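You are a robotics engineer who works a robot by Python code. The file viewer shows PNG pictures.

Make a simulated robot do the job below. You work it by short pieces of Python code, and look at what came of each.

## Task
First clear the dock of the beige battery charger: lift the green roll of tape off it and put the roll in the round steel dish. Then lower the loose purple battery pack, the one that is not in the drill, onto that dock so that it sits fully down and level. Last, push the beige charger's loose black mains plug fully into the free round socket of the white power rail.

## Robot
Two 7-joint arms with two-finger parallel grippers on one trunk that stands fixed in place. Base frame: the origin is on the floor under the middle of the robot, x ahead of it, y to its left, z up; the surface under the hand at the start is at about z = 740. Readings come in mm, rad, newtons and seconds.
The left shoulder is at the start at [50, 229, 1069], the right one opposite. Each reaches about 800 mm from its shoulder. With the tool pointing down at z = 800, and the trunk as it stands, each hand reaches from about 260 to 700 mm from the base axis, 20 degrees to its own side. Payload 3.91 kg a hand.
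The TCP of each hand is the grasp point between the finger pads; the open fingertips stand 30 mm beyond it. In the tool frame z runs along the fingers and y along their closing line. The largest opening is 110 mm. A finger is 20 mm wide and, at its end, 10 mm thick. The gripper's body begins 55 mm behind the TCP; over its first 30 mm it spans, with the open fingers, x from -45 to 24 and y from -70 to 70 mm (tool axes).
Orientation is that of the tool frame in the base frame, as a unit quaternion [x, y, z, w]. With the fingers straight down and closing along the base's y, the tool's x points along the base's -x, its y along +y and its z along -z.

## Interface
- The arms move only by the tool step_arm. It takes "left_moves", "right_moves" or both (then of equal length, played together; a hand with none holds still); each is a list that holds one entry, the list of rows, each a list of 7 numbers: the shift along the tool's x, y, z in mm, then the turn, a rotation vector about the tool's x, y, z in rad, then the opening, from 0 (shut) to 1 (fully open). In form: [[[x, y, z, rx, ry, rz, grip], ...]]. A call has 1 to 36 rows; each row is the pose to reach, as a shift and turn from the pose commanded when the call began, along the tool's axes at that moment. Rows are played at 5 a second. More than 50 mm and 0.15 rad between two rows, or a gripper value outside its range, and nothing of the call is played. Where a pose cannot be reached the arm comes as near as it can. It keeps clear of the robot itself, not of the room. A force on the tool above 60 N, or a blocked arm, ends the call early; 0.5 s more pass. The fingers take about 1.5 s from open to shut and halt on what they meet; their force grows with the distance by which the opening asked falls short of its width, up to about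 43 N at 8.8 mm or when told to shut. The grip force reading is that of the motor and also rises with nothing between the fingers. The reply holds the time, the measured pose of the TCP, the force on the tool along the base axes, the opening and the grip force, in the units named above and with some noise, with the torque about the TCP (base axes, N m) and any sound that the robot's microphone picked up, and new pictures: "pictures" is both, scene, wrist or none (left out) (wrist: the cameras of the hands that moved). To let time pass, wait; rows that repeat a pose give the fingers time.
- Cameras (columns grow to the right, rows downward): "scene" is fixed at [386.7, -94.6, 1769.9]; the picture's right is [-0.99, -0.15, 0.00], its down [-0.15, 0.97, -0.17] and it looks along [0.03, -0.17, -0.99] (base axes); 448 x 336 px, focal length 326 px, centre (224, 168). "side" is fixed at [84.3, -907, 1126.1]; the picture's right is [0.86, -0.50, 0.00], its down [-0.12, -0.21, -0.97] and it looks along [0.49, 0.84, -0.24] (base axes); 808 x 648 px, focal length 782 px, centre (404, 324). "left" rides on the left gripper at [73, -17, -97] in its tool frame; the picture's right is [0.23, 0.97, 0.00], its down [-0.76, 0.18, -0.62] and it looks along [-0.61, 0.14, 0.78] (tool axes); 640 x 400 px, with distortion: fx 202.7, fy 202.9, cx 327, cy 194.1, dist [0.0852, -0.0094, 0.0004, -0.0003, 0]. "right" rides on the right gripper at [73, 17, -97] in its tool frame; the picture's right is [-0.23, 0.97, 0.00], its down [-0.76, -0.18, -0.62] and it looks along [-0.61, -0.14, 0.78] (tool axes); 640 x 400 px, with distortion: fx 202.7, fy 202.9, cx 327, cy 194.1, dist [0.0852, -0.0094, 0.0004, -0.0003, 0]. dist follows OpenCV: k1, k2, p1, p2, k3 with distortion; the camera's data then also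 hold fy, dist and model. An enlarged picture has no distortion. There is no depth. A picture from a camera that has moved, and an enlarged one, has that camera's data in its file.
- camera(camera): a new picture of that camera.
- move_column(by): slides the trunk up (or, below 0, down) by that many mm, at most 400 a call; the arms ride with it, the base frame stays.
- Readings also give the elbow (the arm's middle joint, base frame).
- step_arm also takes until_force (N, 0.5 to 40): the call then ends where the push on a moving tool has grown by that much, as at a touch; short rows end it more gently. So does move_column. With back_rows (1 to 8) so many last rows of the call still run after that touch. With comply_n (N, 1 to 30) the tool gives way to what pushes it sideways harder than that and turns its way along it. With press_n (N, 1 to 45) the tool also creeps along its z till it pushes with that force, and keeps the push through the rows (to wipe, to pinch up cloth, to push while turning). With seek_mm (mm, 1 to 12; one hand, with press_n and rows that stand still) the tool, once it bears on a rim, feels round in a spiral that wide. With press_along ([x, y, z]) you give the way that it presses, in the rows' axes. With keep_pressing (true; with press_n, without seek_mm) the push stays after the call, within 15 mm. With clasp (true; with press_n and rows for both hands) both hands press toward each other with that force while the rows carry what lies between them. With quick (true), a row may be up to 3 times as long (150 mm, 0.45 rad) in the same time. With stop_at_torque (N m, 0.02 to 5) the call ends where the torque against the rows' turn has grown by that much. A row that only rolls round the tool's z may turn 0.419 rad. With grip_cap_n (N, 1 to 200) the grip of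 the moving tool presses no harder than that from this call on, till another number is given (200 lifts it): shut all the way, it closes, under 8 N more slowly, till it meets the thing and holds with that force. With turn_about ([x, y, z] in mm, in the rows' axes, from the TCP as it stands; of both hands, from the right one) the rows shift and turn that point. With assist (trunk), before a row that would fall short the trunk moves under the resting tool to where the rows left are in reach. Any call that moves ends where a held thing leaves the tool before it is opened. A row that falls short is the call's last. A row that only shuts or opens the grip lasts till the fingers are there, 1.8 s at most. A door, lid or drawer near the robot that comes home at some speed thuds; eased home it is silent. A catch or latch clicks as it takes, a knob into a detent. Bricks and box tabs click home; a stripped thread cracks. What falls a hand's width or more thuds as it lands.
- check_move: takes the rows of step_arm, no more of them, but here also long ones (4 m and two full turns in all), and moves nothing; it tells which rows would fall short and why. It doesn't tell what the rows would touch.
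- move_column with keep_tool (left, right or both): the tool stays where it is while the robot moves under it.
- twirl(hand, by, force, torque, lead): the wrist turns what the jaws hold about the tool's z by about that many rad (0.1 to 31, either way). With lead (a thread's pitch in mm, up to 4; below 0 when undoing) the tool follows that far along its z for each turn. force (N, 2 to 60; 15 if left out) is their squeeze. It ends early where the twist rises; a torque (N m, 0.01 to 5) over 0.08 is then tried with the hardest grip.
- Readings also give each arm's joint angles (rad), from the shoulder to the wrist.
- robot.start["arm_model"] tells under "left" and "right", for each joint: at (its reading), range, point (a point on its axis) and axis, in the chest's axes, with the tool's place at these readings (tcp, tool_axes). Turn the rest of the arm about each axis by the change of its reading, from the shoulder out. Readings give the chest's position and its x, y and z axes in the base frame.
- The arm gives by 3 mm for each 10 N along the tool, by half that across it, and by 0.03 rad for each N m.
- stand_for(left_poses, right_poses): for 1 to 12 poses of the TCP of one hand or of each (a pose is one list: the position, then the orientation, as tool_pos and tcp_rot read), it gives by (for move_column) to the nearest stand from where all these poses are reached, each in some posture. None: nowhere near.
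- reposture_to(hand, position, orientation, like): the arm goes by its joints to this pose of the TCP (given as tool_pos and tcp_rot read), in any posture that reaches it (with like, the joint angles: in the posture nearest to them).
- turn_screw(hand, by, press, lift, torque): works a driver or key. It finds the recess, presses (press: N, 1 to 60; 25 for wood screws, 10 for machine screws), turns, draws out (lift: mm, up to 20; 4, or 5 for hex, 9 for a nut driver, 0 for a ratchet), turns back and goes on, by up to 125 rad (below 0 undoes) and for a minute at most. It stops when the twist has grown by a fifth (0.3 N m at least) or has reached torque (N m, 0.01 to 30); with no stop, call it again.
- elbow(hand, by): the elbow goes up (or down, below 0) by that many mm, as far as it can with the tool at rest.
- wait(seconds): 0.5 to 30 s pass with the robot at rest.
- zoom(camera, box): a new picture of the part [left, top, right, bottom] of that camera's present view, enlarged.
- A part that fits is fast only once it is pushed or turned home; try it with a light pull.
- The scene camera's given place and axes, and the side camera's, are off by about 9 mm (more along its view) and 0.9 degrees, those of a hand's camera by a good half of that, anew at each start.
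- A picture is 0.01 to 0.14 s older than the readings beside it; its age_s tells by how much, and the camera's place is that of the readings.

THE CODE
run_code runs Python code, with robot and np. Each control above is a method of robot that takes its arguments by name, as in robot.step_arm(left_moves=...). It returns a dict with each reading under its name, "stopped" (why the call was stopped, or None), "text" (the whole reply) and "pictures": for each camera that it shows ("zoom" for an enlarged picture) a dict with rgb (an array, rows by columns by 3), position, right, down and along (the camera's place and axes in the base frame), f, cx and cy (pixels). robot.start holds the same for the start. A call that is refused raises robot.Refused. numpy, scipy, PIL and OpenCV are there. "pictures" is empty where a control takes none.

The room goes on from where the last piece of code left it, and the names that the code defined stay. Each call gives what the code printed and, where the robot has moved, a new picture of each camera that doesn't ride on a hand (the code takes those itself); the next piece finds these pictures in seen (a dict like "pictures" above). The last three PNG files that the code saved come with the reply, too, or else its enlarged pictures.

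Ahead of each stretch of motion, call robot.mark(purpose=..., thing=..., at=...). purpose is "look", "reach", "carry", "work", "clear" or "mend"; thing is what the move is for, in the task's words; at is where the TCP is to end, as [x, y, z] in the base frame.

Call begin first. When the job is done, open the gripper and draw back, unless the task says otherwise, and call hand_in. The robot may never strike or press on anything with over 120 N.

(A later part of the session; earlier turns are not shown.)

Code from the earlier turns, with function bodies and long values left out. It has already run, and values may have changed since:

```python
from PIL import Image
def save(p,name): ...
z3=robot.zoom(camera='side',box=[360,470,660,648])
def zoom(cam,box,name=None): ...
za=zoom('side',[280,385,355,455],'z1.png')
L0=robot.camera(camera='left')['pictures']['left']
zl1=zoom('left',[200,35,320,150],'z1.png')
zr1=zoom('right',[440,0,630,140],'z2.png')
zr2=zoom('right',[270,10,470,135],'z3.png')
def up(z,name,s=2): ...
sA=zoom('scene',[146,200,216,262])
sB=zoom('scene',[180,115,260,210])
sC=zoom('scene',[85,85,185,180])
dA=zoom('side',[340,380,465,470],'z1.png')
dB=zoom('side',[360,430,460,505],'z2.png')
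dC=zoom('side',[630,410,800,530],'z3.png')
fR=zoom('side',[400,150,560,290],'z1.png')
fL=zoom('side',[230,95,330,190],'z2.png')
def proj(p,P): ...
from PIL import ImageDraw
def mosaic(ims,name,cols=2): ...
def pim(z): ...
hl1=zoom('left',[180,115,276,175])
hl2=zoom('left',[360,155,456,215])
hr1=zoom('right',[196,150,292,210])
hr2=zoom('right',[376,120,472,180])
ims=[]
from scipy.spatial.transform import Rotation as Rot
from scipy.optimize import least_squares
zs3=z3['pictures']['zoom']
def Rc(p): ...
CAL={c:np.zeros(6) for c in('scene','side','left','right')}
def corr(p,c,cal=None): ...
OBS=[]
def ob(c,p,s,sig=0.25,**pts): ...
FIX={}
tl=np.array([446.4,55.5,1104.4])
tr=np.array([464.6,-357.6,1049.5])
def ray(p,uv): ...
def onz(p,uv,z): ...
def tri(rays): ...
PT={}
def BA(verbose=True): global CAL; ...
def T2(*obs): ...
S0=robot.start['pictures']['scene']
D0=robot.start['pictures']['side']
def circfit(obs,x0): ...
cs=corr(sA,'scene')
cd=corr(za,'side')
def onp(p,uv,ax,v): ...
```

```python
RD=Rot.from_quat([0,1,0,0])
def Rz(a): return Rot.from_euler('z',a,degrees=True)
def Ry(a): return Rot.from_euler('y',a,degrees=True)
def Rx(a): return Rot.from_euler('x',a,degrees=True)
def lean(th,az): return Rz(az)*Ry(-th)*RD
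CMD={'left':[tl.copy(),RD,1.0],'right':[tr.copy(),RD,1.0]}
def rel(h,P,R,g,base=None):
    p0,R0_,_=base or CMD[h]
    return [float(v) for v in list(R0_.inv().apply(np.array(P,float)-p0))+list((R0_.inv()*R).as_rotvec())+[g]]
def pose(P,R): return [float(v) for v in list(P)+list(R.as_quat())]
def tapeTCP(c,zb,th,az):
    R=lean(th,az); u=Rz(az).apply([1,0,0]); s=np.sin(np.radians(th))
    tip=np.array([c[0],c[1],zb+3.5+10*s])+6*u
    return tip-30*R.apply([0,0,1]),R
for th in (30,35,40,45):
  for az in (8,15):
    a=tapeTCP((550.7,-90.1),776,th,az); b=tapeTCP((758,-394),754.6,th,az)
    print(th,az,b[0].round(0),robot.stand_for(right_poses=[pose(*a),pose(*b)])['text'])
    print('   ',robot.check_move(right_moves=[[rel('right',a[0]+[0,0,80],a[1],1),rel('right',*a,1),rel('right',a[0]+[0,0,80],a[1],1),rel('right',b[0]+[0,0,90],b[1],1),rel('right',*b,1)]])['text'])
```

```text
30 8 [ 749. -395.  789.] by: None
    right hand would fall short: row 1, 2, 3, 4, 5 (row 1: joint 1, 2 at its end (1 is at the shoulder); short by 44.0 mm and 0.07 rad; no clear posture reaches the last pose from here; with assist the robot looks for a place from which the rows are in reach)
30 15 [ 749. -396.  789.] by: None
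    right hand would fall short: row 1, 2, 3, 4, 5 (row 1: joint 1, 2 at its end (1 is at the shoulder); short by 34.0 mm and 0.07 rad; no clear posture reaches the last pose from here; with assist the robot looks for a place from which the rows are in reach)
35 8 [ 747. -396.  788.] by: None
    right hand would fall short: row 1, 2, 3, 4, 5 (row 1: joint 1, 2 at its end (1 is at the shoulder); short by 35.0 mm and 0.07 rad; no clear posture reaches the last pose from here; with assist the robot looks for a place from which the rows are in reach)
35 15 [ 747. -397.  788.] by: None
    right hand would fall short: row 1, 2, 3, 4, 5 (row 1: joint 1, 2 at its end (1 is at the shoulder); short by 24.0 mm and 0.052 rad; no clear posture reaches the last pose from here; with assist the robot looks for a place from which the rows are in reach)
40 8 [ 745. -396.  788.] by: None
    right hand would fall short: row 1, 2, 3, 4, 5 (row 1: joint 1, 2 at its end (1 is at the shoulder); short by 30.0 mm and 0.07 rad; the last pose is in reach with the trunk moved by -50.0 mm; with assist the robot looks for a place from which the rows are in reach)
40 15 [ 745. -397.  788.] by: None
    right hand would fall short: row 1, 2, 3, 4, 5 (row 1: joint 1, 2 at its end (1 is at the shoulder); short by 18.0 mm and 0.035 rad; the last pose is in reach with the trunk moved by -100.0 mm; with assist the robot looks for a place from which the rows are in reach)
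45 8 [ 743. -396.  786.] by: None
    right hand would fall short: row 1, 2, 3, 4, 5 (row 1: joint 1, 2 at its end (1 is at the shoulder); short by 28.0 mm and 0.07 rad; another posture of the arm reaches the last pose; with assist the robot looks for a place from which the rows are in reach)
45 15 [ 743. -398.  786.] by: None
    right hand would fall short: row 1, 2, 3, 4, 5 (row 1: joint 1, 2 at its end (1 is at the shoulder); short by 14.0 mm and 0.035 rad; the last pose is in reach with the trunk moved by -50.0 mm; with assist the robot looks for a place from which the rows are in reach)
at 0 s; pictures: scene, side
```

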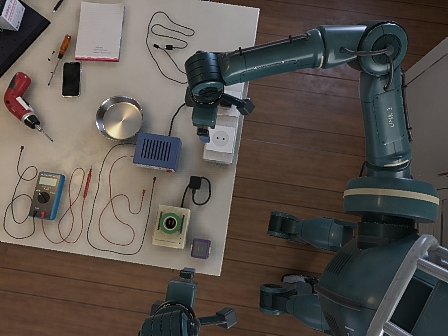

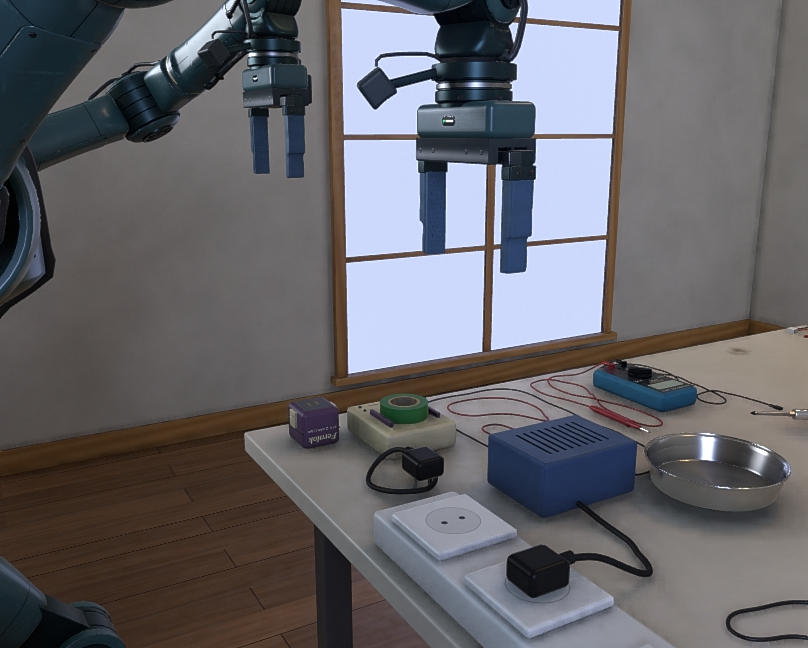

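```python
AM=robot.start['arm_model']
def rodr(a,t):
    K=np.array([[0,-a[2],a[1]],[a[2],0,-a[0]],[-a[1],a[0],0]]); return np.eye(3)+np.sin(t)*K+(1-np.cos(t))*K@K
def FK(h,q,cz=1070.):
    m=AM[h]; R=np.eye(3); t=np.array([0,0,cz]); pts=[];axs=[]
    for i in range(7):
        a=np.array(m['axis'][i]);a/=np.linalg.norm(a);p=np.array(m['point'][i])
        pts.append(R@p+t);axs.append(R@a)
        Ri=rodr(a,q[i]-m['at'][i]); t=t+R@(p-Ri@p); R=R@Ri
    return R@np.array(m['tcp'])+t, R@np.array(m['tool_axes']).T, np.array(pts),np.array(axs)
def IK(h,P,R,q0,cz=1070.,it=80):
    lim=np.array(AM[h]['range']);q=np.array(q0,float);Rm=R.as_matrix()
    for k in range(it):
        p,M,pts,ax=FK(h,q,cz); e=np.r_[(P-p)/300,Rot.from_matrix(Rm@M.T).as_rotvec()]
        if np.linalg.norm(e)<3e-4: break
        J=np.r_[np.cross(ax,p-pts).T/300,ax.T]
        dq=J.T@np.linalg.solve(J@J.T+1e-3*np.eye(6),e); dq*=min(1,0.4/np.abs(dq).max())
        q=np.clip(q+dq,lim[:,0]+.02,lim[:,1]-.02)
    return q,np.linalg.norm(e),pts
def margin(h,q):
    lim=np.array(AM[h]['range']); return np.minimum(q-lim[:,0],lim[:,1]-q)
def allIK(h,P,R,cz=1070.,n=40):
    lim=np.array(AM[h]['range']);rng=np.random.default_rng(0);out=[]
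    for i in range(n):
        q,e,pts=IK(h,P,R,rng.uniform(lim[:,0],lim[:,1]),cz)
        if e<2e-3: out.append((margin(h,q).min(),q,pts[3]))
    out.sort(key=lambda o:-o[0]); return out
np.set_printoptions(suppress=True,linewidth=160)
for cz in (1070,970):
    for nm,(P,R) in (('tape',tapeTCP((550.7,-90.1),776,43,10)),('dish',tapeTCP((758,-394),754.6,43,10))):
        print(cz,nm)
        for m,q,e in allIK('right',P,R,cz)[:6]: print('  ',round(m,2),q.round(2),e.round(0))
```

```text
1070 tape
   0.65 [ 0.79  0.51 -1.02  1.86  0.37 -1.35  0.89] [ 256. -366.  882.]
   0.36 [ 1.75  0.47 -2.21  1.86 -2.49  0.9  -1.41] [ 331. -356. 1110.]
   0.2 [ 1.04  0.6  -1.33  1.86 -2.66  1.25 -2.03] [ 283. -388.  939.]
   0.15 [ 0.93  0.57 -1.19  1.86 -2.71  1.3  -2.12] [ 271. -380.  913.]
   0.12 [ 1.93  0.32 -2.44  1.86  0.64 -0.76  1.97] [ 335. -315. 1159.]
   0.12 [ 1.93  0.32 -2.45  1.86 -2.5   0.76 -1.16] [ 335. -314. 1161.]
1070 dish
970 tape
   0.46 [ 1.34  0.63 -1.37  1.94 -2.4   1.36 -2.  ] [ 306. -396.  914.]
   0.46 [ 1.32  0.63 -1.35  1.94 -2.41  1.37 -2.01] [ 306. -395.  910.]
   0.4 [ 1.21  0.6  -1.22  1.94 -2.46  1.43 -2.09] [ 302. -388.  882.]
   0.35 [ 0.81  0.36 -0.72  1.94  0.4  -1.66  0.68] [ 275. -324.  778.]
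   0.25 [ 2.12  0.43 -2.31  1.94 -2.17  0.8  -1.47] [ 302. -345. 1109.]
   0.16 [ 0.52 -0.25 -0.2   1.94 -0.17 -1.75 -0.01] [ 216. -149.  719.]
970 dish
   0.5 [ 1.61  0.57 -2.    0.54  2.21 -0.67 -0.39] [ 322. -380.  972.]
   0.5 [ 1.22  0.4  -0.23  0.54  0.67 -1.06 -0.46] [ 327. -345.  890.]
   0.5 [ 1.27  0.17  0.64  0.54 -0.1  -1.13 -0.71] [ 345. -293.  896.]
   0.41 [ 1.64  0.55 -2.15  0.54  2.37 -0.65 -0.43] [ 323. -376.  979.]
   0.4 [1.42 0.07 1.29 0.54 2.46 1.06 2.24] [ 355. -270.  928.]
   0.28 [ 1.67  0.13  2.28  0.54 -1.61 -0.82 -1.04] [ 355. -283.  988.]
at 0 s; pictures: none, as the robot has not moved
```

```python
def frame(x,z):
    x=np.array(x,float);z=np.array(z,float);return Rot.from_matrix(np.stack([x,np.cross(z,x),z],1))
al=4
Rpick=Rx(-al)*frame([0,0,-1],[0,-1,0]); print(Rpick.apply([0,0,1]))
Rplace=Ry(180)*Rpick; print(Rplace.apply([0,0,1]))
Bc=np.array([451.0,-30.2,767.]); Dc=np.array([550.5,-92.3,776+24.])
Ppick=Bc-18*Rpick.apply([0,0,1]); Pplace=Dc-18*Rplace.apply([0,0,1])
for cz in (1020,970,920):
    for h,nm,(P,R) in (('left','pick',(Ppick,Rpick)),('left','place',(Pplace,Rplace)),('right','plug',(np.array([499,-222,790.]),RD)),('right','sock',(np.array([443,-370,817.]),RD))):
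        print(cz,nm)
        for m,q,e in allIK(h,P,R,cz,30)[:4]: print('  ',round(m,2),q.round(2),e.round(0))
```

```text
[ 0.         -0.99756405  0.06975647]
[ 0.         -0.99756405 -0.06975647]
1020 pick
   0.99 [ 0.83  0.58 -1.33  1.44 -0.2   0.78  1.11] [251. 384. 841.]
   0.88 [ 0.58  0.48 -0.92  1.44 -0.68  0.88  1.41] [214. 359. 790.]
   0.81 [ 0.49  0.41 -0.75  1.44 -0.87  0.96  1.52] [198. 339. 770.]
   0.71 [ 0.4   0.31 -0.58  1.44  2.08 -1.07 -1.54] [182. 313. 752.]
1020 place
   0.6 [ 0.89  0.19 -0.93  1.01 -0.87  0.97 -1.55] [296. 273. 835.]
   0.5 [ 1.41  0.23 -2.06  1.01  0.54  0.88 -2.21] [350. 284. 963.]
   0.5 [ 0.79  0.1  -0.67  1.01 -1.16  1.09 -1.46] [281. 248. 813.]
   0.45 [ 0.75  0.04 -0.54  1.01 -1.3   1.15 -1.44] [274. 233. 805.]
1020 plug
   0.27 [ 1.19  0.73 -1.15  1.61 -1.85  1.73 -2.34] [ 279. -422.  937.]
   0.02 [ 0.92  0.57 -0.72  1.61 -2.14  1.99 -2.46] [ 272. -385.  869.]
   0.02 [-1.12  2.55  0.77  1.61  1.97 -1.05  0.76] [ 295. -391. 1121.]
   0.02 [-1.12  2.55  0.77  1.61  1.97 -1.05  0.76] [ 295. -391. 1121.]
1020 sock
   0.36 [ 1.27  1.19 -1.23  1.77 -1.67  1.64 -2.59] [ 178. -510.  987.]
   0.25 [-0.71  2.32  0.27  1.77  2.09 -0.97  0.4 ] [ 204. -453. 1170.]
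   0.08 [ 0.78  1.02 -0.56  1.77 -1.91  1.92 -2.65] [ 184. -487.  910.]
   0.02 [ 2.02 -0.38  2.18  1.77 -1.94 -1.1  -1.17] [ 320. -129. 1137.]
970 pick
   0.94 [ 0.96  0.65 -1.4   1.57 -0.11  0.69  1.15] [263. 401. 824.]
   0.87 [ 0.55  0.47 -0.79  1.57 -0.86  0.88  1.64] [211. 358. 737.]
   0.87 [ 0.55  0.47 -0.78  1.57 -0.86  0.88  1.64] [211. 357. 737.]
   0.74 [ 0.48  0.39 -0.64  1.57  2.12 -0.97 -1.41] [198. 336. 718.]
970 place
   0.62 [ 0.92  0.22 -0.89  1.13 -0.95  0.95 -1.38] [301. 282. 795.]
   0.55 [ 0.85  0.15 -0.71  1.13 -1.15  1.04 -1.32] [291. 263. 777.]
   0.5 [ 0.81  0.1  -0.59  1.13 -1.27  1.11 -1.29] [285. 248. 767.]
   0.46 [ 0.78  0.06 -0.53  1.13 -1.34  1.15 -1.28] [281. 238. 763.]
970 plug
   0.35 [ 1.49  0.77 -1.43  1.62 -1.62  1.66 -2.3 ] [ 285. -432.  954.]
   0.2 [ 1.31  0.74 -1.17  1.62 -1.76  1.8  -2.32] [ 286. -424.  915.]
   0.02 [ 1.1   0.64 -0.85  1.62 -1.95  1.99 -2.37] [ 287. -401.  866.]
   0.02 [-1.01  2.55  0.76  1.62  2.06 -1.13  0.73] [ 281. -392. 1099.]
970 sock
   0.17 [-0.56  2.4   0.19  1.76  2.25 -1.02  0.32] [ 190. -437. 1154.]
   0.04 [ 0.99  1.07 -0.69  1.76 -1.78  1.97 -2.61] [ 193. -494.  895.]
   0.02 [ 2.14 -0.38  2.18  1.76 -2.06 -1.16 -1.11] [ 303. -129. 1119.]
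   0.02 [ 0.97  1.05 -0.65  1.76 -1.8   1.99 -2.61] [ 194. -492.  890.]
920 pick
   0.84 [ 0.63  0.51 -0.78  1.68 -0.88  0.83  1.79] [224. 368. 703.]
   0.84 [ 1.1   0.7  -1.46  1.68 -0.03  0.62  1.19] [273. 413. 808.]
   0.84 [ 0.55  0.44 -0.66  1.68 -1.02  0.91  1.87] [214. 349. 685.]
   0.69 [ 0.58  0.47 -0.7   1.68  2.17 -0.88 -1.3 ] [217. 357. 692.]
920 place
   0.64 [ 0.98  0.24 -0.86  1.21 -1.01  0.94 -1.24] [310. 288. 761.]
   0.59 [ 0.93  0.19 -0.75  1.21 -1.13  1.   -1.2 ] [305. 275. 748.]
   0.54 [ 0.88  0.14 -0.64  1.21 -1.24  1.07 -1.16] [299. 261. 737.]
   0.51 [ 0.86  0.1  -0.57  1.21 -1.31  1.11 -1.15] [295. 250. 731.]
920 plug
   0.23 [ 1.55  0.76 -1.35  1.6  -1.58  1.78 -2.3 ] [ 289. -428.  919.]
   0.13 [ 1.43  0.73 -1.17  1.6  -1.67  1.87 -2.3 ] [ 292. -422.  892.]
   0.02 [ 1.3   0.68 -0.98  1.6  -1.79  1.99 -2.32] [ 296. -410.  863.]
   0.02 [-0.91  2.55  0.78  1.6   2.13 -1.23  0.69] [ 268. -391. 1071.]
920 sock
   0.15 [ 1.53  1.17 -1.25  1.73 -1.54  1.86 -2.58] [ 189. -507.  921.]
   0.11 [-0.45  2.46  0.15  1.73  2.36 -1.1   0.24] [ 173. -422. 1130.]
   0.02 [ 1.27  1.11 -0.9   1.73 -1.65  1.99 -2.58] [ 200. -499.  887.]
   0.02 [ 1.27  1.11 -0.9   1.73 -1.65  1.99 -2.58] [ 200. -499.  887.]
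at 0 s; pictures: none, as the robot has not moved
```

```python
TH,AZ=43,10
Pt,Rt=tapeTCP((550.7,-90.1),776,TH,AZ); Pd,Rd=tapeTCP((760,-393),754.6,TH,AZ)
print(Pt,Pd)
qr=np.array(AM['right']['at'])
Ppre=Pt+[-15,-3,55+70]
for seed in ([1.7,0.5,-2.0,1.8,0.7,-1.0,1.5],[1.5,0.6,-1.7,1.8,0.7,-1.2,1.3]):
    q1,e,pts=IK('right',Ppre,Rt,seed,1070); print(q1.round(2),e,pts[3].round(0))
    for s in np.linspace(0,1,11):
        p,M,pts,_=FK('right',qr+(q1-qr)*s); u=(Ppre-tr)/np.linalg.norm(Ppre-tr); w=p-tr; t=np.clip(w@u,0,np.linalg.norm(Ppre-tr))
        print('  ',p.round(0),M[:,2].round(2),round(np.linalg.norm(w-t*u)))
    q=q1
    for P in (Pt,Pt+[0,0,70],(Pt+Pd)/2+[0,0,90],Pd+[0,0,80],Pd):
        q,e,pts=IK('right',P,Rt,q,1000); print(q.round(2),round(e,4),pts[3].round(0))
```

```text
[536.45972834 -92.61094411 808.26059465] [ 745.75972834 -395.51094411  786.86059465]
[ 1.89  0.62 -1.93  2.01  0.96 -1.09  1.43] 2.1348956629962186e-06 [ 302. -395. 1145.]
   [ 465. -358. 1050.] [-0.  0. -1.] 0
   [ 435. -449. 1044.] [ 0.09 -0.03 -1.  ] 96
   [ 406. -507. 1011.] [ 0.14 -0.02 -0.99] 165
   [ 392. -524.  959.] [ 0.18  0.03 -0.98] 203
   [ 403. -503.  906.] [ 0.22  0.09 -0.97] 213
   [ 433. -448.  869.] [ 0.26  0.15 -0.95] 205
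   [ 470. -371.  854.] [ 0.3   0.19 -0.93] 184
   [ 501. -286.  862.] [ 0.36  0.21 -0.91] 142
   [ 518. -204.  884.] [ 0.45  0.19 -0.87] 90
   [ 523. -138.  909.] [ 0.55  0.16 -0.82] 39
   [521. -96. 933.] [ 0.67  0.12 -0.73] 0
[ 1.77  0.58 -1.98  1.93  0.82 -1.03  1.49] 0.0002 [ 316. -384. 1046.]
[ 1.92  0.6  -1.92  1.94  1.03 -1.07  1.38] 0.0002 [ 303. -389. 1084.]
[ 1.91  0.8  -1.98  1.54  1.33 -0.79  0.73] 0.0 [ 270. -438. 1069.]
[ 1.64  0.58 -1.78  0.54  1.96 -0.81 -0.32] 0.0001 [ 320. -383. 1014.]
[ 1.48  0.54 -1.74  0.46  2.01 -0.69 -0.42] 0.0002 [ 325. -371.  972.]
[ 1.61  0.67 -1.61  2.01  0.88 -1.28  1.28] 9.788094973457585e-07 [ 306. -405. 1079.]
   [ 465. -358. 1050.] [-0.  0. -1.] 0
   [ 436. -445. 1044.] [ 0.07 -0.04 -1.  ] 92
   [ 406. -502. 1013.] [ 0.11 -0.04 -0.99] 160
   [ 390. -525.  966.] [ 0.14 -0.01 -0.99] 201
   [ 393. -513.  915.] [ 0.17  0.03 -0.99] 217
   [ 417. -471.  874.] [ 0.2   0.08 -0.98] 214
   [ 451. -406.  852.] [ 0.25  0.11 -0.96] 201
   [ 486. -327.  853.] [ 0.32  0.12 -0.94] 167
   [ 512. -243.  873.] [ 0.42  0.12 -0.9 ] 116
   [ 523. -164.  902.] [ 0.54  0.12 -0.83] 57
   [521. -96. 933.] [ 0.67  0.12 -0.73] 0
[ 1.51  0.64 -1.67  1.93  0.75 -1.19  1.31] 0.0001 [ 311. -397.  982.]
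[ 1.64  0.64 -1.59  1.94  0.93 -1.27  1.24] 0.0002 [ 309. -399. 1017.]
[ 1.64  0.84 -1.59  1.54  1.19 -0.97  0.66] 0.0001 [ 272. -446. 1015.]
[ 1.56  0.58 -1.48  0.54  1.69 -0.87 -0.29] 0.0001 [ 320. -383.  998.]
[ 1.41  0.54 -1.45  0.46  1.74 -0.75 -0.39] 0.0002 [ 323. -372.  959.]
at 0 s; pictures: none, as the robot has not moved
```

```python
for off in ([-15,-3,150],[-15,-30,150],[-30,-40,150],[-30,-30,170],[-40,-50,140]):
  Pp=Pt+off
  for seed in ([1.7,0.5,-2.0,1.8,0.7,-1.0,1.5],[1.9,0.4,-2.3,1.8,0.7,-0.8,1.7]):
    q1,e,pts=IK('right',Pp,Rt,seed,1070); dev=0;zm=(1e9,)
    for s in np.linspace(0,1,21):
        p,M,_,_=FK('right',qr+(q1-qr)*s); u=(Pp-tr)/np.linalg.norm(Pp-tr); w=p-tr; t=np.clip(w@u,0,np.linalg.norm(Pp-tr))
        dev=max(dev,np.linalg.norm(w-t*u)); zm=min(zm,(round(p[2]),round(p[0]),round(p[1])))
    print(Pp.round(0),q1.round(2),pts[3].round(0),pts[5].round(0),round(dev),zm)
```

```text
[521. -96. 958.] [ 1.94  0.63 -1.91  2.    1.04 -1.11  1.39] [ 297. -396. 1158.] [ 394. -118. 1097.] 201 (873, 473, -367)
[521. -96. 958.] [ 2.23  0.49 -2.25  2.    1.13 -0.85  1.56] [ 280. -361. 1232.] [ 394. -118. 1097.] 195 (874, 483, -353)
[ 521. -123.  958.] [ 1.96  0.71 -1.93  2.03  1.04 -1.08  1.34] [ 281. -417. 1157.] [ 394. -145. 1097.] 201 (878, 468, -382)
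[ 521. -123.  958.] [ 2.26  0.57 -2.3   2.03  1.12 -0.82  1.51] [ 267. -383. 1231.] [ 394. -145. 1097.] 197 (876, 478, -366)
[ 506. -133.  958.] [ 1.97  0.76 -1.94  2.1   1.03 -1.09  1.36] [ 271. -430. 1156.] [ 379. -155. 1097.] 198 (883, 459, -384)
[ 506. -133.  958.] [ 2.28  0.62 -2.3   2.1   1.09 -0.84  1.53] [ 257. -396. 1230.] [ 379. -155. 1097.] 194 (881, 470, -368)
[ 506. -123.  978.] [ 2.01  0.73 -1.91  2.08  1.09 -1.12  1.34] [ 273. -422. 1167.] [ 379. -145. 1117.] 191 (896, 464, -374)
[ 506. -123.  978.] [ 2.32  0.59 -2.28  2.08  1.18 -0.85  1.49] [ 254. -388. 1242.] [ 379. -145. 1117.] 185 (895, 475, -358)
[ 496. -143.  948.] [ 1.96  0.81 -1.95  2.15  0.99 -1.09  1.37] [ 264. -440. 1150.] [ 369. -165. 1087.] 201 (880, 451, -389)
[ 496. -143.  948.] [ 2.27  0.66 -2.32  2.15  1.03 -0.85  1.55] [ 253. -407. 1224.] [ 369. -165. 1087.] 198 (878, 463, -374)
at 0 s; pictures: none, as the robot has not moved
```

```python
Pp=np.array([506.,-105,978]); q1,e,pts=IK('right',Pp,Rt,[2.01,0.73,-1.91,2.08,1.09,-1.12,1.34],1070)
robot.mark(purpose='reach',thing='green roll of tape',at=[float(v) for v in Pt])
r=robot.reposture_to(hand='right',position=[float(v) for v in Pp],orientation=[float(v) for v in Rt.as_quat()],like=[float(v) for v in q1])
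print(r['text'])
```

```text
time: 5.3
left_tool_pos: [447.5, 54.3, 1103.4]
left_tcp_rot: [0.0, 1.0, 0.0, 0.0]
left_wrist_force: [1.3, -0.6, 0.1]
left_moment: [0.0, 0.0, -0.01]
left_finger_gap: 110.2
left_gripper_force: 0.1
left_joint angles: [1.874, 0.302, -1.257, 1.422, -1.319, 2.0, -1.918]
left_elbow: [336.0, 304.2, 1164.7]
right_tool_pos: [505.1, -105.1, 978.4]
right_tcp_rot: [-0.081, 0.927, 0.031, 0.365]
right_wrist_force: [0.4, 0.0, 0.4]
right_moment: [-0.01, 0.03, -0.02]
right_finger_gap: 110.2
right_gripper_force: 0.1
right_joint angles: [1.948, 0.684, -1.833, 2.065, 1.08, -1.178, 1.358]
right_elbow: [286.6, -409.5, 1156.5]
trunk travel left (down, up): [-289.0, 214.0]
chest position: [-0.1, -1.1, 1069.9]
chest axes: [[1.0, 0.0, 0.0], [0.0, 1.0, 0.0], [0.0, 0.0, 1.0]]
at 5 s; pictures: scene, side
```

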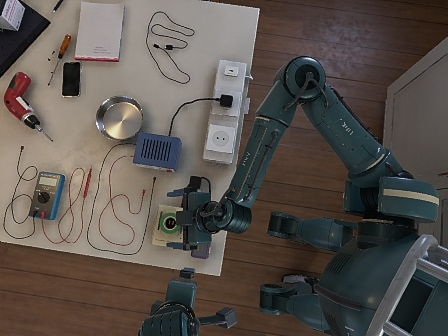

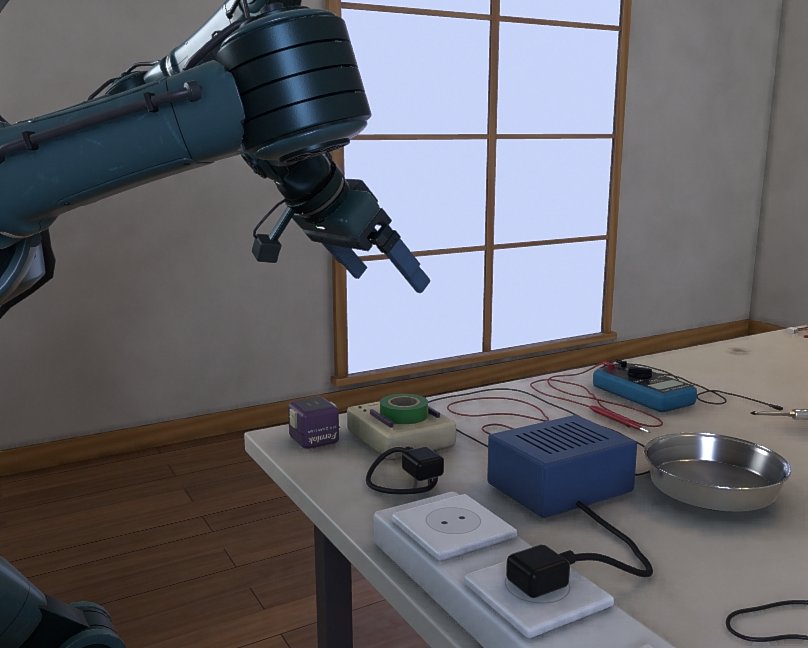

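```python
def show(r,h):
    print('stopped:',r['stopped'],'t',r.get('time'))
    print({k[len(h)+1:]:v for k,v in r.items() if k.startswith(h+'_')}, r.get('chest position'))
    for k,v in r.items():
        if not k.startswith(('left_','right_','chest','trunk')) and k not in('stopped','time','text','pictures'): print(k,v)
r=robot.move_column(by=-70); show(r,'right'); show(r,'left')
CMD['right']=[Pp+[0,0,-70],Rt,1.0]; CMD['left'][0]=tl+[0,0,-70]
rows=[rel('right',P,Rt,1) for P in (Pt+[0,0,30],Pt,Pt+[0,0,70],(Pt+Pd)/2+[0,0,90],Pd+[0,0,70],Pd)]
print(robot.check_move(right_moves=[rows])['text'])
R1=robot.camera(camera='right')['pictures']['right']; save(R1,'r.png')
print(R1['position']-Rt.apply([73,17,-97]))
zz=zoom('side',[230,200,470,390],'z1.png')
```

```text
stopped: None t 6.7
{'tool_pos': [505.8, -106.0, 908.5], 'tcp_rot': [-0.082, 0.927, 0.032, 0.365], 'wrist_force': [-0.8, -0.2, 0.4], 'moment': [-0.01, 0.0, 0.0], 'finger_gap': 110.2, 'gripper_force': 0.1, 'joint angles': [1.951, 0.686, -1.833, 2.065, 1.084, -1.178, 1.356], 'elbow': [286.7, -409.4, 1086.4]} [-1.0, 0.2, 999.3]
stopped: None t 6.7
{'tool_pos': [446.7, 55.0, 1033.8], 'tcp_rot': [0.0, 1.0, 0.0, 0.0], 'wrist_force': [0.3, -0.5, -1.1], 'moment': [-0.03, -0.01, -0.02], 'finger_gap': 110.2, 'gripper_force': 0.0, 'joint angles': [1.873, 0.3, -1.253, 1.421, -1.321, 2.004, -1.92], 'elbow': [338.6, 304.2, 1091.9]} [-1.0, 0.2, 999.3]
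every row is in reach
[ 504.77855853 -105.58336654  909.84457123]
at 7 s; pictures: scene, side, r.png, z1.png
```

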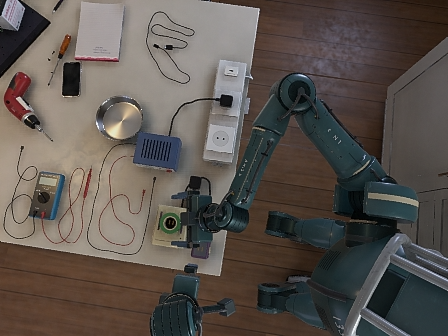

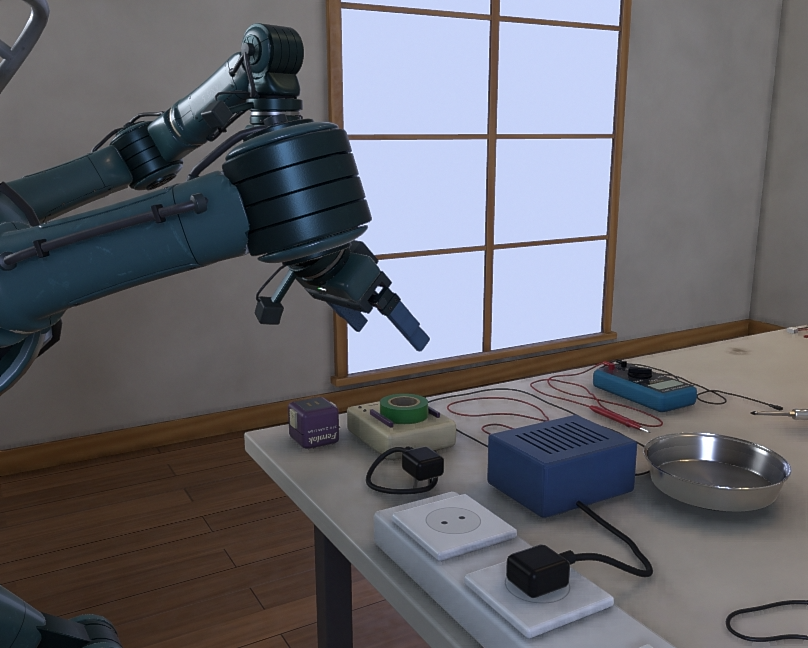

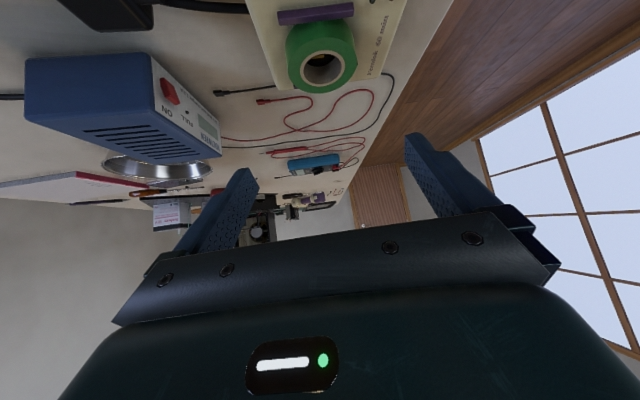

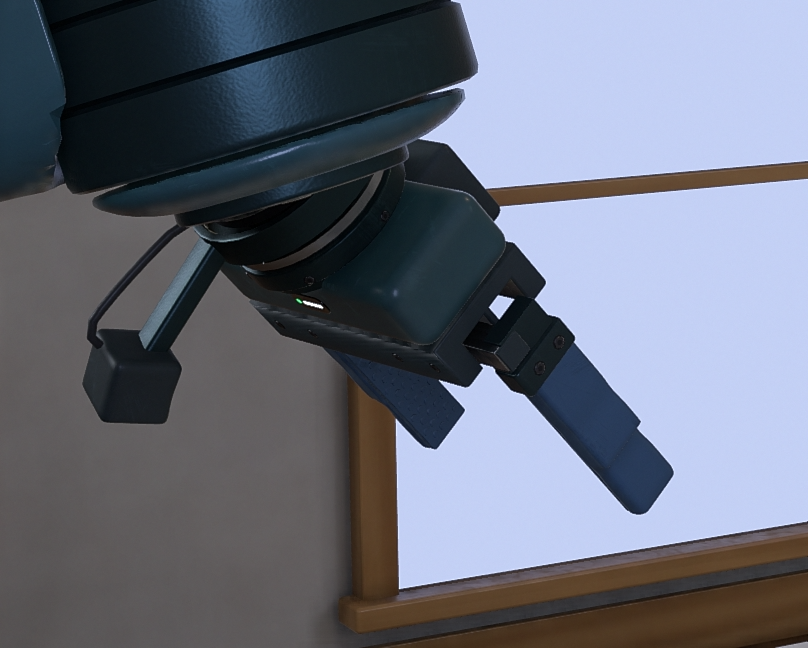

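```python
def overlay(z,c,pts=(),polys=(),name='z1.png',s=1):
    im=pim(z); im=im.resize((im.width*s,im.height*s),Image.BICUBIC); d=ImageDraw.Draw(im); p=corr(z,c)
    for P in pts:
        q=proj(p,P)*s; d.ellipse([q[0]-2,q[1]-2,q[0]+2,q[1]+2],fill='red')
    for L in polys:
        d.line([tuple(proj(p,P)*s) for P in L],fill='yellow')
    im.save(name); return im
def circ(c,rad): return [np.array(c)+[rad*np.cos(a),rad*np.sin(a),0] for a in np.linspace(0,2*np.pi,40)]
zr3=zoom('right',[240,0,410,105])
overlay(zr3,'right',[PT[n] for n in('ledG','ledR','ribMM','ribMP','ribPM','tape')],[circ(PT['tape'],30.9)],s=2)
```

```text
at 7 s; pictures: z1.png
```

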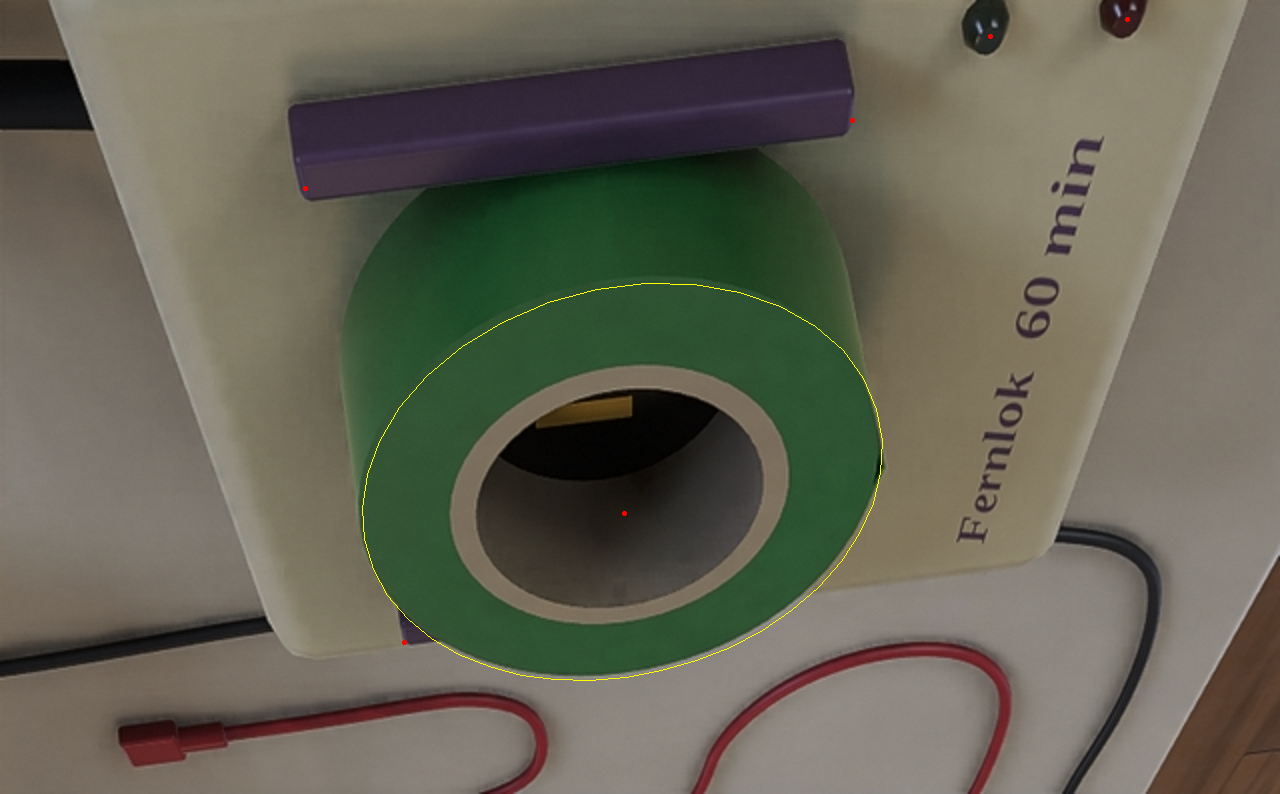

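```python
from scipy.interpolate import PchipInterpolator
from scipy.spatial.transform import Slerp
def path(h,wps,v=32.,w=0.12,base=None,nmin=2):
    # wps: (P,R,g); smooth rows with eased ends; v mm/row, w rad/row peak
    W=[tuple(base or CMD[h])]+[(np.array(P,float),R,g) for P,R,g in wps]
    s=[0]
    for a,b in zip(W,W[1:]): s.append(s[-1]+max(np.linalg.norm(b[0]-a[0])/v,(a[1].inv()*b[1]).magnitude()/w,0.2))
    fp=PchipInterpolator(s,np.array([x[0] for x in W])); fr=Slerp(s,Rot.concatenate([x[1] for x in W]))
    u=np.linspace(0,s[-1],400); Pu=fp(u); Ru=fr(u)
    ds=np.maximum(np.linalg.norm(np.diff(Pu,axis=0),axis=1)/v,(Ru[:-1].inv()*Ru[1:]).magnitude()/w)+1e-6
    c=np.r_[0,np.cumsum(ds)]; n=max(nmin,int(np.ceil(c[-1]+2)))
    wt=np.array([min(1,(i+1)/3,(n-i)/3) for i in range(n)]); cc=np.cumsum(wt)/wt.sum()*c[-1]
    uu=np.clip(np.interp(cc,c,u),0,s[-1])
    return [(fp(x),fr(x),float(np.interp(x,s,[y[2] for y in W]))) for x in uu]
def rowsof(h,ps): return [[rel(h,*p) for p in ps]]
def chk(**hs): return robot.check_move(**{h+'_moves':rowsof(h,ps) for h,ps in hs.items()})['text']
LOG=[]
def go(left=None,right=None,**kw):
    hs={h:list(p) for h,p in(('left',left),('right',right)) if p}
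    n=max(len(p) for p in hs.values())
    for h in hs: hs[h]+= [hs[h][-1]]*(n-len(hs[h]))
    r=robot.step_arm(**{h+'_moves':rowsof(h,ps) for h,ps in hs.items()},**kw); LOG.append(r)
    for h,ps in hs.items():
        if r['stopped']: CMD[h]=[np.array(r[h+'_tool_pos']),Rot.from_quat(r[h+'_tcp_rot']),ps[-1][2]]
        else: CMD[h]=[np.array(ps[-1][0]),ps[-1][1],ps[-1][2]]
        show(r,h); print('  err',(np.array(r[h+'_tool_pos'])-ps[-1][0]).round(1),np.degrees((Rot.from_quat(r[h+'_tcp_rot'])*ps[-1][1].inv()).as_rotvec()).round(2))
    return r
ps=path('right',[(Pt+[-2,0,35],Rt,0.76),(Pt+[0,0,0.3],Rt,0.76)],v=22)
ps+=[(ps[-1][0],Rt,0.0)]
print(len(ps),chk(right=ps))
r=go(right=ps,grip_cap_n=22,pictures='wrist'); save(r['pictures']['right'],'r.png')
zz=zoom('side',[270,310,490,490],'z1.png')
```

```text
8 every row is in reach
stopped: None t 10.0
{'tool_pos': [537.6, -93.2, 808.0], 'tcp_rot': [-0.081, 0.926, 0.03, 0.367], 'wrist_force': [-0.1, 0.3, 0.0], 'moment': [0.03, -0.01, 0.01], 'finger_gap': 60.0, 'gripper_force': 20.7, 'joint angles': [1.733, 0.593, -1.93, 1.93, 0.817, -1.061, 1.457], 'elbow': [315.2, -388.6, 1033.9]} [-0.9, 0.2, 998.9]
right joints allow a turn about the tool's z of [2.967, -4.887]
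  err [ 1.1 -0.6 -0.6] [-0.18 -0.26 -0.09]
at 10 s; pictures: scene, side, r.png, z1.png
```

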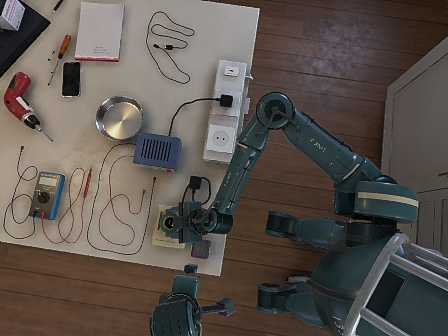

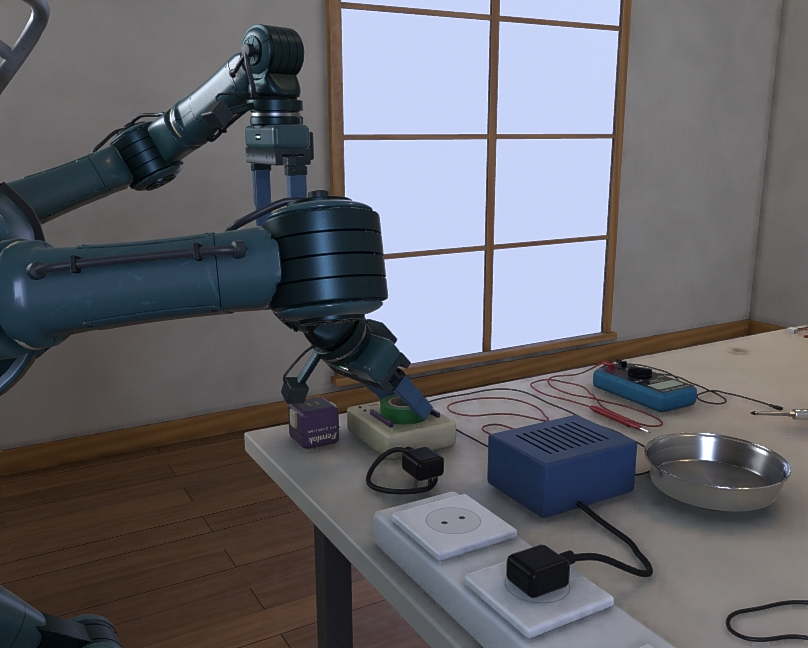

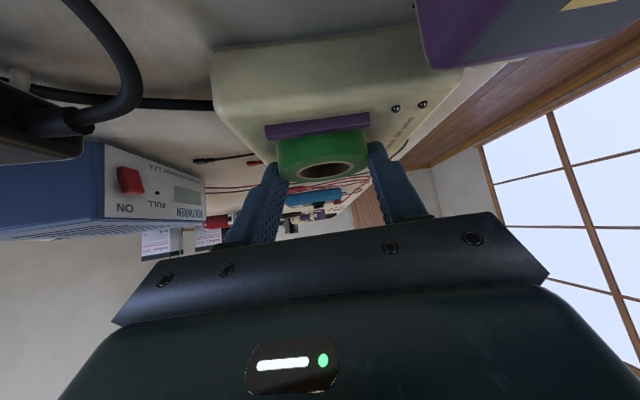

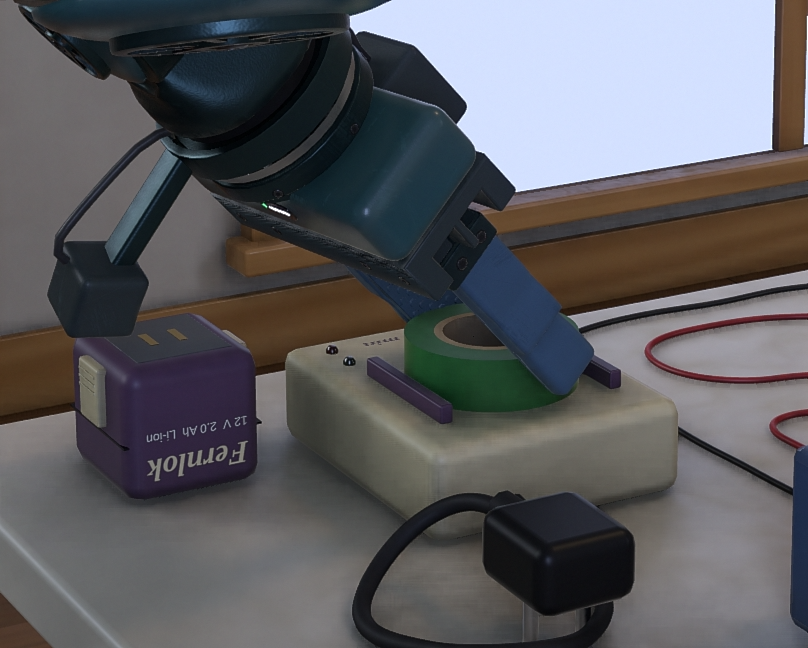

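```python
R2=r['pictures']['right']
Pd,_=tapeTCP((761,-396),754.6,TH,AZ)
robot.mark(purpose='carry',thing='green roll of tape',at=[float(v) for v in Pd])
ps=path('right',[(Pt+[0,0,30],Rt,0),(Pt+[25,-35,72],Rt,0),(Pd+[-28,35,92],Rt,0),(Pd+[0,0,50],Rt,0),(Pd+[0,0,10],Rt,0)],v=32)
c=chk(right=ps);print(len(ps),c)
if c.startswith('every'):
    r=go(right=ps,pictures='wrist'); save(r['pictures']['right'],'r.png')
    zz=zoom('side',[500,330,800,560],'z1.png')
    sD=zoom('scene',[146,200,216,262]); up(sD,'z2.png')
```

```text
18 every row is in reach
stopped: None t 14.2
{'tool_pos': [746.7, -398.5, 797.8], 'tcp_rot': [-0.081, 0.926, 0.03, 0.367], 'wrist_force': [-0.2, 0.5, -0.7], 'moment': [-0.03, -0.06, -0.02], 'finger_gap': 60.0, 'gripper_force': 19.6, 'joint angles': [1.459, 0.543, -1.564, 0.449, 1.84, -0.745, -0.398], 'elbow': [325.6, -369.6, 969.2]} [-0.9, 0.2, 999.6]
right joints allow a turn about the tool's z of [3.491, -2.618]
  err [-0.1  0.   0.9] [-0.18 -0.26 -0.09]
at 14 s; pictures: scene, side, r.png, z1.png, z2.png
```

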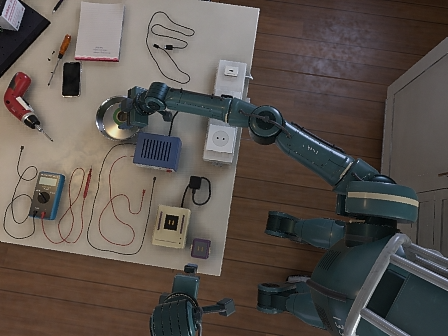

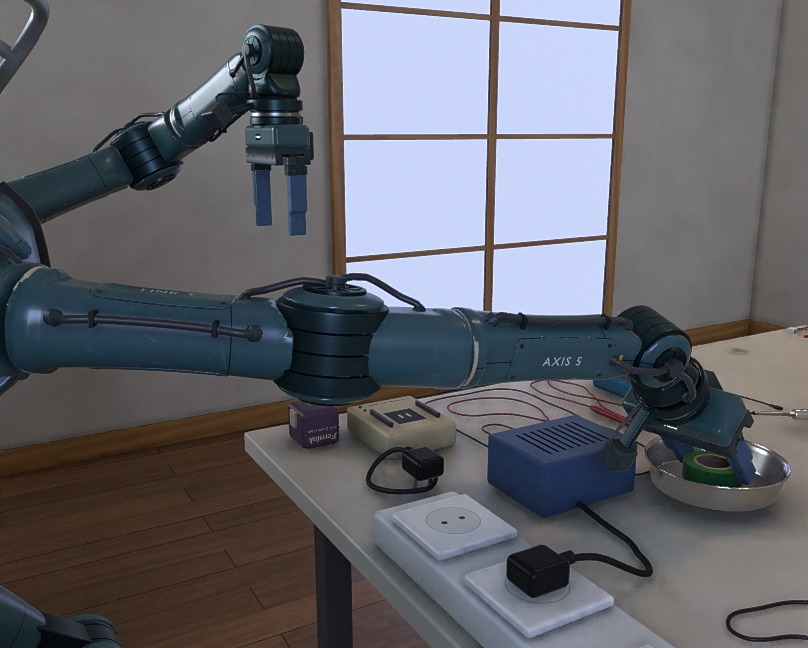

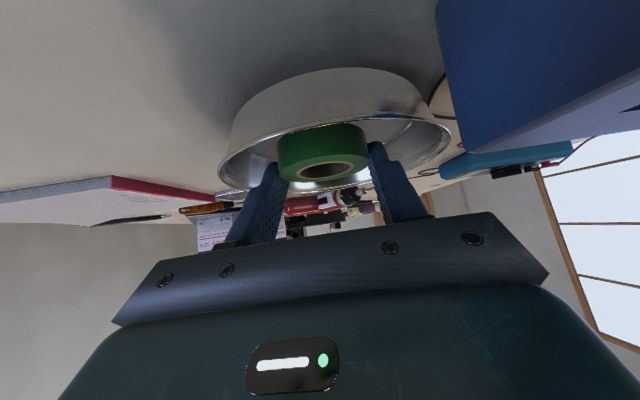

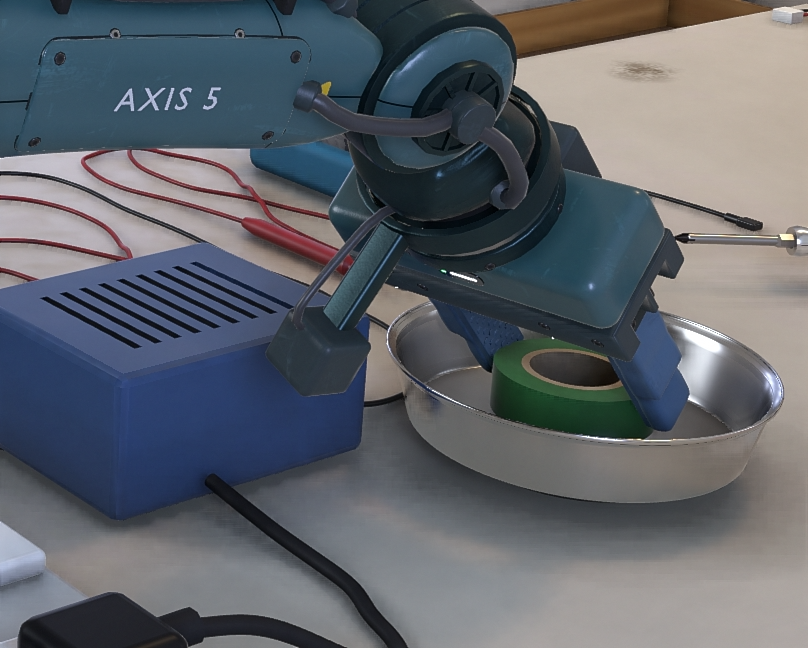

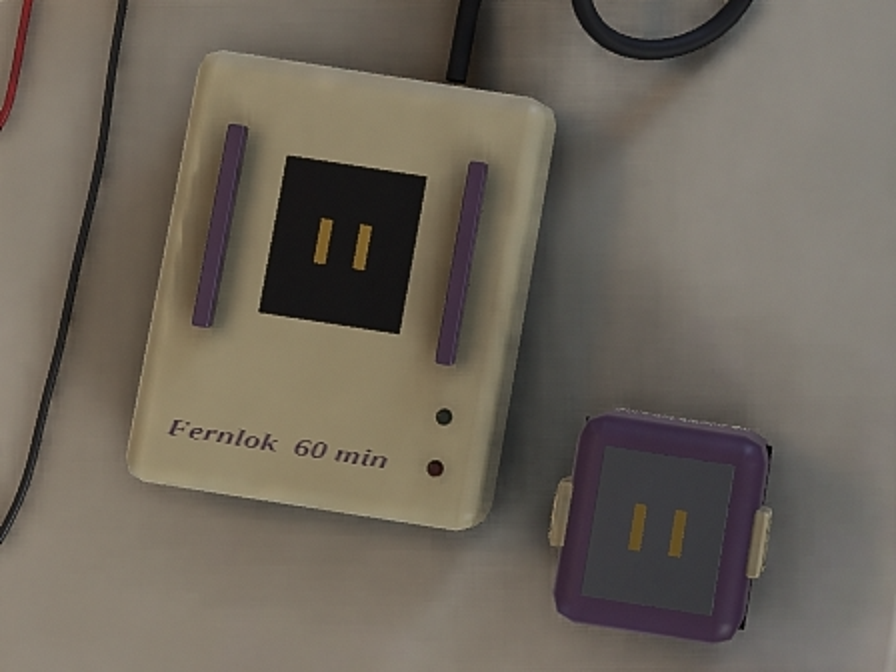

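```python
ps=[(Pd+[0,0,dz],Rt,0) for dz in (7,4,2,0.5,-1,-2.5,-4)]
r=go(right=ps,until_force=2.5); print(Pd)
zz=zoom('side',[500,330,800,560],'z1.png')
```

```text
stopped: stopped in row 6 (right hand): the force on the tool changed by as much as was asked; the commanded pose now lies on the row's line, as far along as the tool got t 15.9
{'tool_pos': [747.0, -399.0, 786.8], 'tcp_rot': [-0.081, 0.926, 0.03, 0.367], 'wrist_force': [0.3, 0.3, -1.0], 'moment': [-0.02, -0.03, 0.04], 'finger_gap': 60.0, 'gripper_force': 19.8, 'joint angles': [1.438, 0.532, -1.546, 0.426, 1.843, -0.737, -0.421], 'elbow': [328.9, -368.2, 962.4]} [-0.9, 0.3, 999.6]
right joints allow a turn about the tool's z of [3.491, -2.618]
stopped in row 6 (right hand) the force on the tool changed by as much as was asked; the commanded pose now lies on the row's line, as far along as the tool got
  err [ 0.2 -0.5  3.9] [-0.18 -0.26 -0.09]
[ 746.75972834 -398.51094411  786.86059465]
at 16 s; pictures: scene, side, z1.png
```

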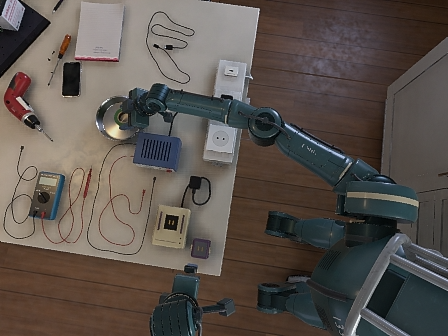

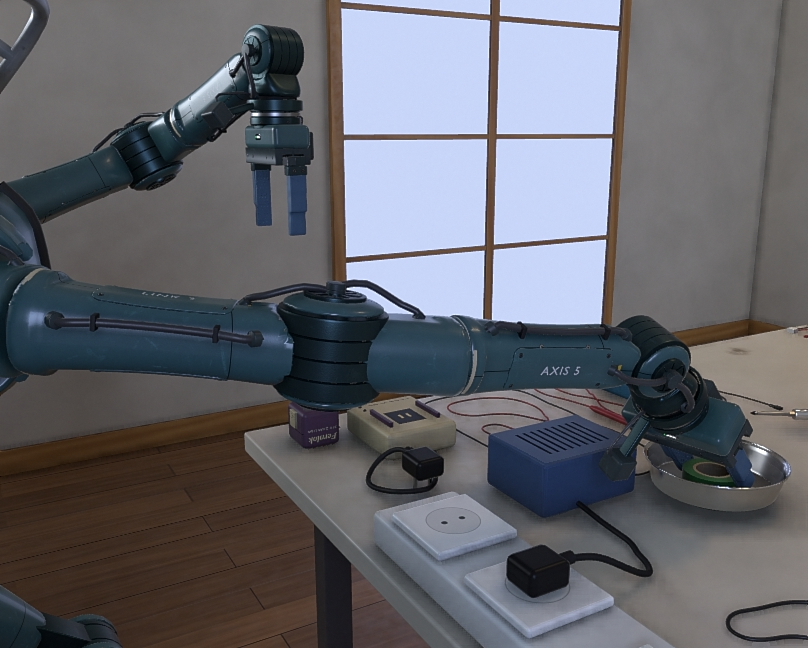

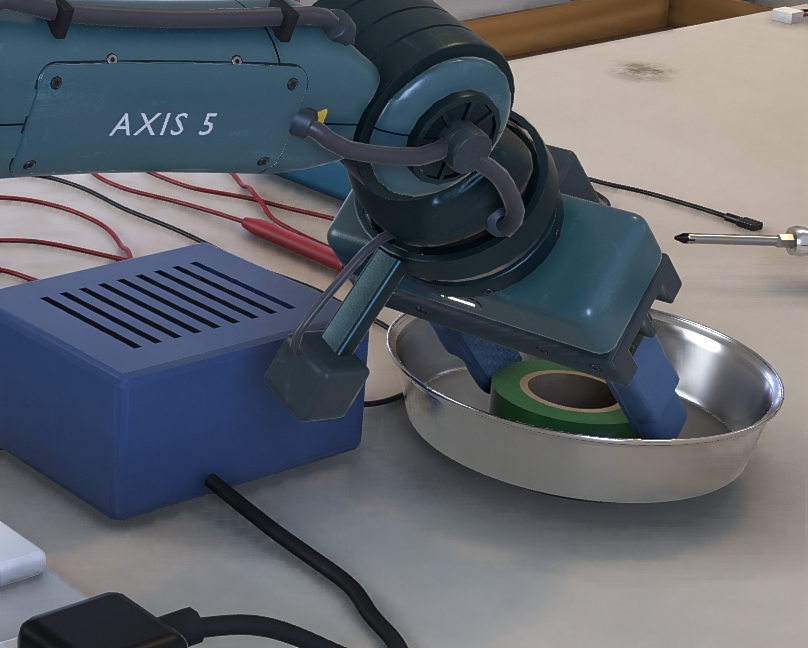

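```python
CMD['right']=[np.array([Pd[0],Pd[1],786.8]),Rt,0]
Rplug=Rz(90)*RD; print(Rplug.apply([1,0,0]))
Pw=np.array([520.,-340,925])
robot.mark(purpose='clear',thing='green roll of tape',at=[float(v) for v in Pw])
P0=CMD['right'][0]; g=0.66
ps=[(P0,Rt,g)]+path('right',[(P0+[-6,0,35],Rt,g),(P0+[-30,4,75],Rt,g),(Pw,Rplug,0.6)],base=(P0,Rt,g),v=32,w=0.135)
c=chk(right=ps);print(len(ps),c)
if c.startswith('every'):
    r=go(right=ps,pictures='wrist'); R3=r['pictures']['right']; save(R3,'r.png')
    zz=zoom('side',[630,410,800,530],'z1.png')
```

```text
[-0. -1.  0.]
18 every row is in reach
stopped: None t 20.2
{'tool_pos': [519.7, -338.4, 927.0], 'tcp_rot': [-0.707, 0.707, -0.001, -0.001], 'wrist_force': [0.2, 0.0, -0.5], 'moment': [0.04, -0.01, -0.01], 'finger_gap': 66.9, 'gripper_force': 0.1, 'joint angles': [1.887, 0.895, -1.682, 1.377, 1.737, -1.744, -1.087], 'elbow': [249.7, -463.3, 1062.2]} [-0.6, -0.1, 999.7]
right joints allow a turn about the tool's z of [4.014, -1.92]
  err [-0.3  1.6  2. ] [-0.16  0.    0.  ]
at 20 s; pictures: scene, side, r.png, z1.png
```

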